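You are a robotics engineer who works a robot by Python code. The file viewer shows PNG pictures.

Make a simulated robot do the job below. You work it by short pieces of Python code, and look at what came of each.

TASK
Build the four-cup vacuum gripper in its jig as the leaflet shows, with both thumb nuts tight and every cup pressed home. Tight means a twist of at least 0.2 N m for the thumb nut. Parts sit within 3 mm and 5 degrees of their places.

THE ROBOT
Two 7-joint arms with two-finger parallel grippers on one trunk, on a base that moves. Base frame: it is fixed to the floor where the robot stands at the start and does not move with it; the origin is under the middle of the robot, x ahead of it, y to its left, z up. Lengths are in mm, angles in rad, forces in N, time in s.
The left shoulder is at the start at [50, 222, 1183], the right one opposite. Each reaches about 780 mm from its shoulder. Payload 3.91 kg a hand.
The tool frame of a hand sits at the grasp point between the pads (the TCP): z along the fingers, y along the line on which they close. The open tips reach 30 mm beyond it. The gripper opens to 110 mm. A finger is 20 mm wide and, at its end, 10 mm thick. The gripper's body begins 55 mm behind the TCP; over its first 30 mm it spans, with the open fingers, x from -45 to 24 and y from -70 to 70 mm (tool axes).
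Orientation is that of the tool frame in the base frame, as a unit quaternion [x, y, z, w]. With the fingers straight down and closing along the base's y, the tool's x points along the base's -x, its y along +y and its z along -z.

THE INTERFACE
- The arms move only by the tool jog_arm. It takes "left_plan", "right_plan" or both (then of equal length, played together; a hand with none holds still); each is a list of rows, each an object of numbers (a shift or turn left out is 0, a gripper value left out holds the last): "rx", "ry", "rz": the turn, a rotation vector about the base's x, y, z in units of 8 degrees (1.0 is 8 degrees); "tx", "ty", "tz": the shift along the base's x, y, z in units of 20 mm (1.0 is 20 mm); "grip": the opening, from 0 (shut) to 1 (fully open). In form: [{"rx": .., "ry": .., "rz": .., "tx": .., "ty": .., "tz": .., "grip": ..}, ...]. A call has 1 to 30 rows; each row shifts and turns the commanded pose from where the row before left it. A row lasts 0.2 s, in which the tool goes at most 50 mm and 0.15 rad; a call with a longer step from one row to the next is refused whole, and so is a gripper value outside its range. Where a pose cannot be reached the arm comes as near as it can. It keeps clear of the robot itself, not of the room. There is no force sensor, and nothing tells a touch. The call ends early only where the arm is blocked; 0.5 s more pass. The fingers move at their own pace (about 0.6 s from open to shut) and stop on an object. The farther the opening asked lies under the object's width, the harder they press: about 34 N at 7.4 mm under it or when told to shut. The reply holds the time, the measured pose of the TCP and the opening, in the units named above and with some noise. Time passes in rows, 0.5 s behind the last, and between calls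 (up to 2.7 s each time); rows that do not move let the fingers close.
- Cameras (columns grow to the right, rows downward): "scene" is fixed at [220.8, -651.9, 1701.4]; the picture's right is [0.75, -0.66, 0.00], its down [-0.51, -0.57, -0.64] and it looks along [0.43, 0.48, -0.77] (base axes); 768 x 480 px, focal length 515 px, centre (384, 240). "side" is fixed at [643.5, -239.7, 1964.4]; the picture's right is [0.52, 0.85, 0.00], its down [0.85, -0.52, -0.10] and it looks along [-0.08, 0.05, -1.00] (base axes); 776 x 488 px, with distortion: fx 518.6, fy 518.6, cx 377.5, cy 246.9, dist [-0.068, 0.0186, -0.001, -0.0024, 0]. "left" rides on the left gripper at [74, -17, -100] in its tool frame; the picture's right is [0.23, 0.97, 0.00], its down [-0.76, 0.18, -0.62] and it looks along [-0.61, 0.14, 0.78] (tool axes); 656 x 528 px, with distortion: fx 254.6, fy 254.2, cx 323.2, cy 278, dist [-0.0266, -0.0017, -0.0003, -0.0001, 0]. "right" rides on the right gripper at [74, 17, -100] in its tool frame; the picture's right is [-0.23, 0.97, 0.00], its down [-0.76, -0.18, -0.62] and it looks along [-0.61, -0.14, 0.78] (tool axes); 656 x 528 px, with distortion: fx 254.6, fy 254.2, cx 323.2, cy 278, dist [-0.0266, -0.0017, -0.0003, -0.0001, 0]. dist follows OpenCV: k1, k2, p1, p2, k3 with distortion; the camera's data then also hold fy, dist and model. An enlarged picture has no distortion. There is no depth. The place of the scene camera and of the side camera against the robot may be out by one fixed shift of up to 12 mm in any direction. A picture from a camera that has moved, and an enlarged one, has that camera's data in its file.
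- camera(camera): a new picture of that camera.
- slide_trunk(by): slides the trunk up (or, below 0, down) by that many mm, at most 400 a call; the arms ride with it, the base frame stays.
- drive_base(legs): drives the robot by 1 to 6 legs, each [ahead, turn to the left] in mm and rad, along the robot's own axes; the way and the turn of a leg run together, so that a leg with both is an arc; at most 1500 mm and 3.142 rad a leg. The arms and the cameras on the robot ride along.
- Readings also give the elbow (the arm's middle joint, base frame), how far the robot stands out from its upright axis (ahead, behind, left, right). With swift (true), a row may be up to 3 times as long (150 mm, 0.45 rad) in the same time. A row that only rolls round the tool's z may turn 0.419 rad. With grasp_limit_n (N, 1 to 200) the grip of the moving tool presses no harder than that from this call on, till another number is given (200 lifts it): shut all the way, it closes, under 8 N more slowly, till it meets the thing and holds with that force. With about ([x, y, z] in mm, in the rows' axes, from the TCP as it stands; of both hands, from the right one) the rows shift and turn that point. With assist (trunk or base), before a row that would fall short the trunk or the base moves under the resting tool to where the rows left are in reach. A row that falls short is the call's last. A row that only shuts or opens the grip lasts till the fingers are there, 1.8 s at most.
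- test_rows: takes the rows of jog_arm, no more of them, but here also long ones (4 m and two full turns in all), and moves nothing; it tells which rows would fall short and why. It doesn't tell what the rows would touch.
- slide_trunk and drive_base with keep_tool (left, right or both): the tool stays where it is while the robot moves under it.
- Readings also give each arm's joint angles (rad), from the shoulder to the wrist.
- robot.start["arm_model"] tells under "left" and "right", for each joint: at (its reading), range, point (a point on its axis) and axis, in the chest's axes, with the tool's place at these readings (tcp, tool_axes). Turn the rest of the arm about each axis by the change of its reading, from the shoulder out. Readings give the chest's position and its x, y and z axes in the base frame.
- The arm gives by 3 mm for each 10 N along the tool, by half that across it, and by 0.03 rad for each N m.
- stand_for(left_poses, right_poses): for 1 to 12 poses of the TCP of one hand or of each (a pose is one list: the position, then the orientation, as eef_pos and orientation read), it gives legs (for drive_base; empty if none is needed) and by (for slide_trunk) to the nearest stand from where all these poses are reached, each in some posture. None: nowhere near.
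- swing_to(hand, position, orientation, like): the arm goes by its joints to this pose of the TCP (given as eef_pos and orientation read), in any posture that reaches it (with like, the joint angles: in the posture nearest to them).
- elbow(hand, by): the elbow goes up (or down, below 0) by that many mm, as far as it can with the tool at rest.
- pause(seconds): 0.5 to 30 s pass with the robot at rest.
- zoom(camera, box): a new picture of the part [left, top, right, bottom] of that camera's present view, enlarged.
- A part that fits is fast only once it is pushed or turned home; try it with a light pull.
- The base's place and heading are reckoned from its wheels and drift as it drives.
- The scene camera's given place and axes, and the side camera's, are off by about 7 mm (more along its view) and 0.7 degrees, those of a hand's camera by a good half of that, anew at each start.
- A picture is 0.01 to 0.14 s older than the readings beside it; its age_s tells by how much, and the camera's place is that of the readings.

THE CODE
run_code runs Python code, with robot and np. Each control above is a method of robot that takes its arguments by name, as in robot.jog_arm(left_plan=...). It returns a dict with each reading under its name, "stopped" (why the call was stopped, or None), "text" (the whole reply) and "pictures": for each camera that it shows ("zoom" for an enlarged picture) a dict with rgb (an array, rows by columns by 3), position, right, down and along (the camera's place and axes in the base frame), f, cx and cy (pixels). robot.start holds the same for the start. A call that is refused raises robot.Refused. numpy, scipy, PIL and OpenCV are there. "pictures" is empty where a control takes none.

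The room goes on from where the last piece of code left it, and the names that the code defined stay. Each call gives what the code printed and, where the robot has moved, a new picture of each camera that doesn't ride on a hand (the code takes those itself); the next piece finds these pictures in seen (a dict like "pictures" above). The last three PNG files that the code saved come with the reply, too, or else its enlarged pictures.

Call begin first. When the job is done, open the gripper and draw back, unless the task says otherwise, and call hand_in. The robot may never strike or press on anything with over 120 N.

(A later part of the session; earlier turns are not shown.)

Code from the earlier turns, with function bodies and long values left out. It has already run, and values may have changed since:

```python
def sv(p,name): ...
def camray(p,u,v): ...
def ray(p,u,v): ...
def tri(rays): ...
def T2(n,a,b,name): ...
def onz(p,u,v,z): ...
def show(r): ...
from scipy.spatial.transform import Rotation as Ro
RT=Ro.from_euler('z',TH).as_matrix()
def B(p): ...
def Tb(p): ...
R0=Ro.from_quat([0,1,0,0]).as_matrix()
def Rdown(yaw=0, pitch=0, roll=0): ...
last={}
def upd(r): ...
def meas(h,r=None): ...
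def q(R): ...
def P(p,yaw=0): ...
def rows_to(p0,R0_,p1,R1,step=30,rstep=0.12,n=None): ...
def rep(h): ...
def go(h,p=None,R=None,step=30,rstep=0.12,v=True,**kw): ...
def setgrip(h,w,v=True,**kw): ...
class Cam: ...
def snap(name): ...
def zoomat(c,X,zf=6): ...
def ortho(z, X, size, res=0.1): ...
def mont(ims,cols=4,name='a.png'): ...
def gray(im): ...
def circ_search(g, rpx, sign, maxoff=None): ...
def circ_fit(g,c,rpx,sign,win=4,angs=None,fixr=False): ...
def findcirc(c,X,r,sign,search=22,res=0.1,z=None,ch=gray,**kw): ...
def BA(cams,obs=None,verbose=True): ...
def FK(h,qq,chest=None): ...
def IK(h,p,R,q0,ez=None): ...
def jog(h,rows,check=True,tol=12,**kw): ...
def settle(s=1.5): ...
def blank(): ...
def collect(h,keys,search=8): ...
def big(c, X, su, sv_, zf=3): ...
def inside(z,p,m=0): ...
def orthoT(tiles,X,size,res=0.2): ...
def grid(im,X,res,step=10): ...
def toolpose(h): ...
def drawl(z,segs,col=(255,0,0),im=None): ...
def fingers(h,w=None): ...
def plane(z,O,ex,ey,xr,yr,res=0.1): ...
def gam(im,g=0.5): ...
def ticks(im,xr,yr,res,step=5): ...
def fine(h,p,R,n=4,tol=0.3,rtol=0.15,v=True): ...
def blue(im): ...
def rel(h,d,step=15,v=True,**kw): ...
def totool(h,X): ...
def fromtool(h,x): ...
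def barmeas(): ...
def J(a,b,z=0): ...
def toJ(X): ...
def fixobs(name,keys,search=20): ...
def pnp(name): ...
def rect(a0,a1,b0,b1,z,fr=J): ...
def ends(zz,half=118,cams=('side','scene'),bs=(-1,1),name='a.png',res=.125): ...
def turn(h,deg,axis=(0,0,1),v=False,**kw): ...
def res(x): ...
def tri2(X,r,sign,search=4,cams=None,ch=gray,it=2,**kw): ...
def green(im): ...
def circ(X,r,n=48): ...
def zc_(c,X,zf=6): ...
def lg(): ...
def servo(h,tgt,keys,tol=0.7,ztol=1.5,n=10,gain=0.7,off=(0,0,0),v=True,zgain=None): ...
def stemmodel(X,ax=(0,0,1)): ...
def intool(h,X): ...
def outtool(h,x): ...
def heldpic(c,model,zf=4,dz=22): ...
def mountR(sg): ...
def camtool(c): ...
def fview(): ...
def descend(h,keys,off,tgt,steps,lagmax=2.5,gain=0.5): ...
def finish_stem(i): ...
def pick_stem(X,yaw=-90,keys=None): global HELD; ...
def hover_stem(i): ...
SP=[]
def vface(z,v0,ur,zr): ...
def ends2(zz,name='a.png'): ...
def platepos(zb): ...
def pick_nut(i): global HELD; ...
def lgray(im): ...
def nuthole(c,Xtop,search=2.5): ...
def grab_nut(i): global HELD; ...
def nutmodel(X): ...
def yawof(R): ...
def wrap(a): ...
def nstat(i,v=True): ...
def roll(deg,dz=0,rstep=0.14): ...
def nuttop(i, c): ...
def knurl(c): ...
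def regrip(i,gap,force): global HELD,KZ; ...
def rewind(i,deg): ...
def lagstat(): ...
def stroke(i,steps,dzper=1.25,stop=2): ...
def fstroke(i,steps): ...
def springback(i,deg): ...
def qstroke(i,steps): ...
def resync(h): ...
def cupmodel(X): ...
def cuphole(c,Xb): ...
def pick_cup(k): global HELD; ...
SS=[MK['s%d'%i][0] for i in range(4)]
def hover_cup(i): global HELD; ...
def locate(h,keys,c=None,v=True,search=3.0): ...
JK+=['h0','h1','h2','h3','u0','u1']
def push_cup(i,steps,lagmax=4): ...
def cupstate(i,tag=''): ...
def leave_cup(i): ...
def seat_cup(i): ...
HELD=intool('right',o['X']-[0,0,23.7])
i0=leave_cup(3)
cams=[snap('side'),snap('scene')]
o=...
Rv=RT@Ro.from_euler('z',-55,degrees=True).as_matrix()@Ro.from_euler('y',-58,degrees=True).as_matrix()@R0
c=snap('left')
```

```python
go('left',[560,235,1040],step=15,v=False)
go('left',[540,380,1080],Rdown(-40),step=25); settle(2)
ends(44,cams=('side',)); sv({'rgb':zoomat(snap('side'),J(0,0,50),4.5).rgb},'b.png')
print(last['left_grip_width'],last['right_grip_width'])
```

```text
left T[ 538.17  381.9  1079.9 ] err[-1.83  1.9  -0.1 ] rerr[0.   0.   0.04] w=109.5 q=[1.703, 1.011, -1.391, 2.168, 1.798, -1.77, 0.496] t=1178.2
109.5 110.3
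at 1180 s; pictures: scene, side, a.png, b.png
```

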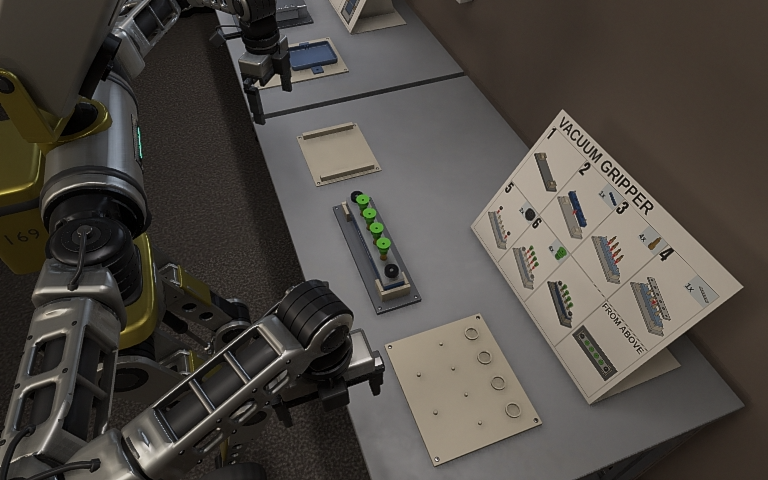

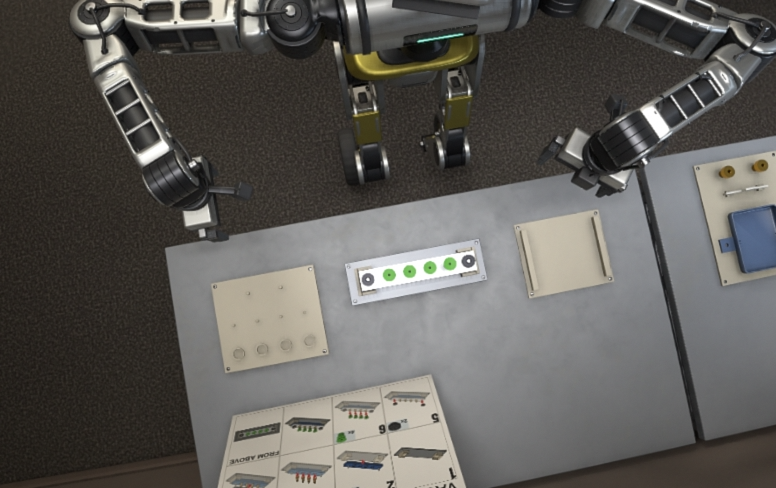

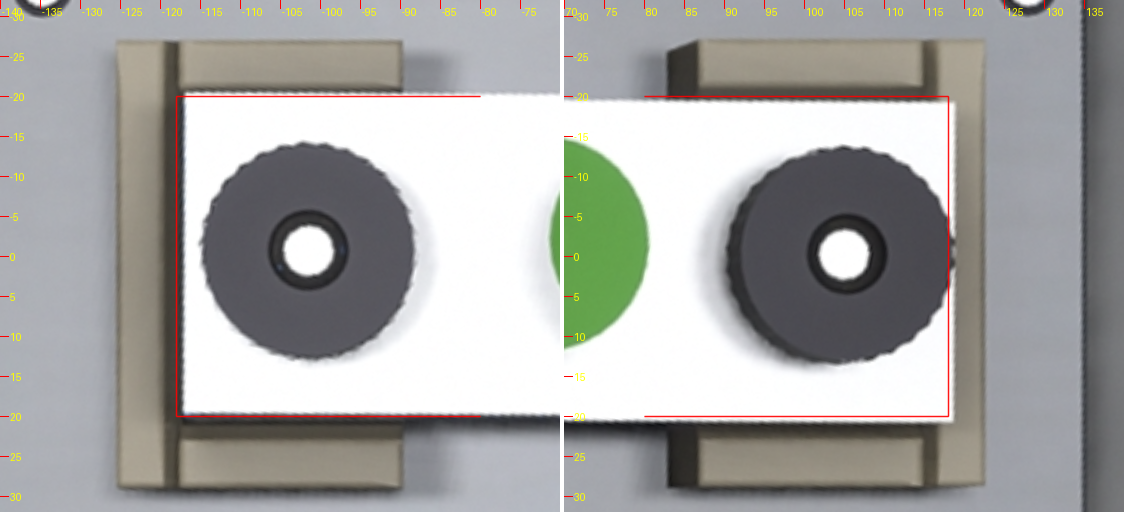

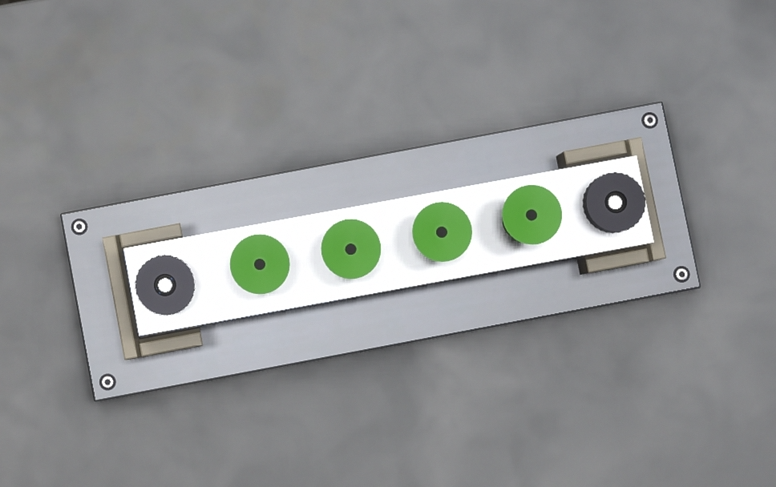

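Request:
hand_in()

```text
Handed in.
```

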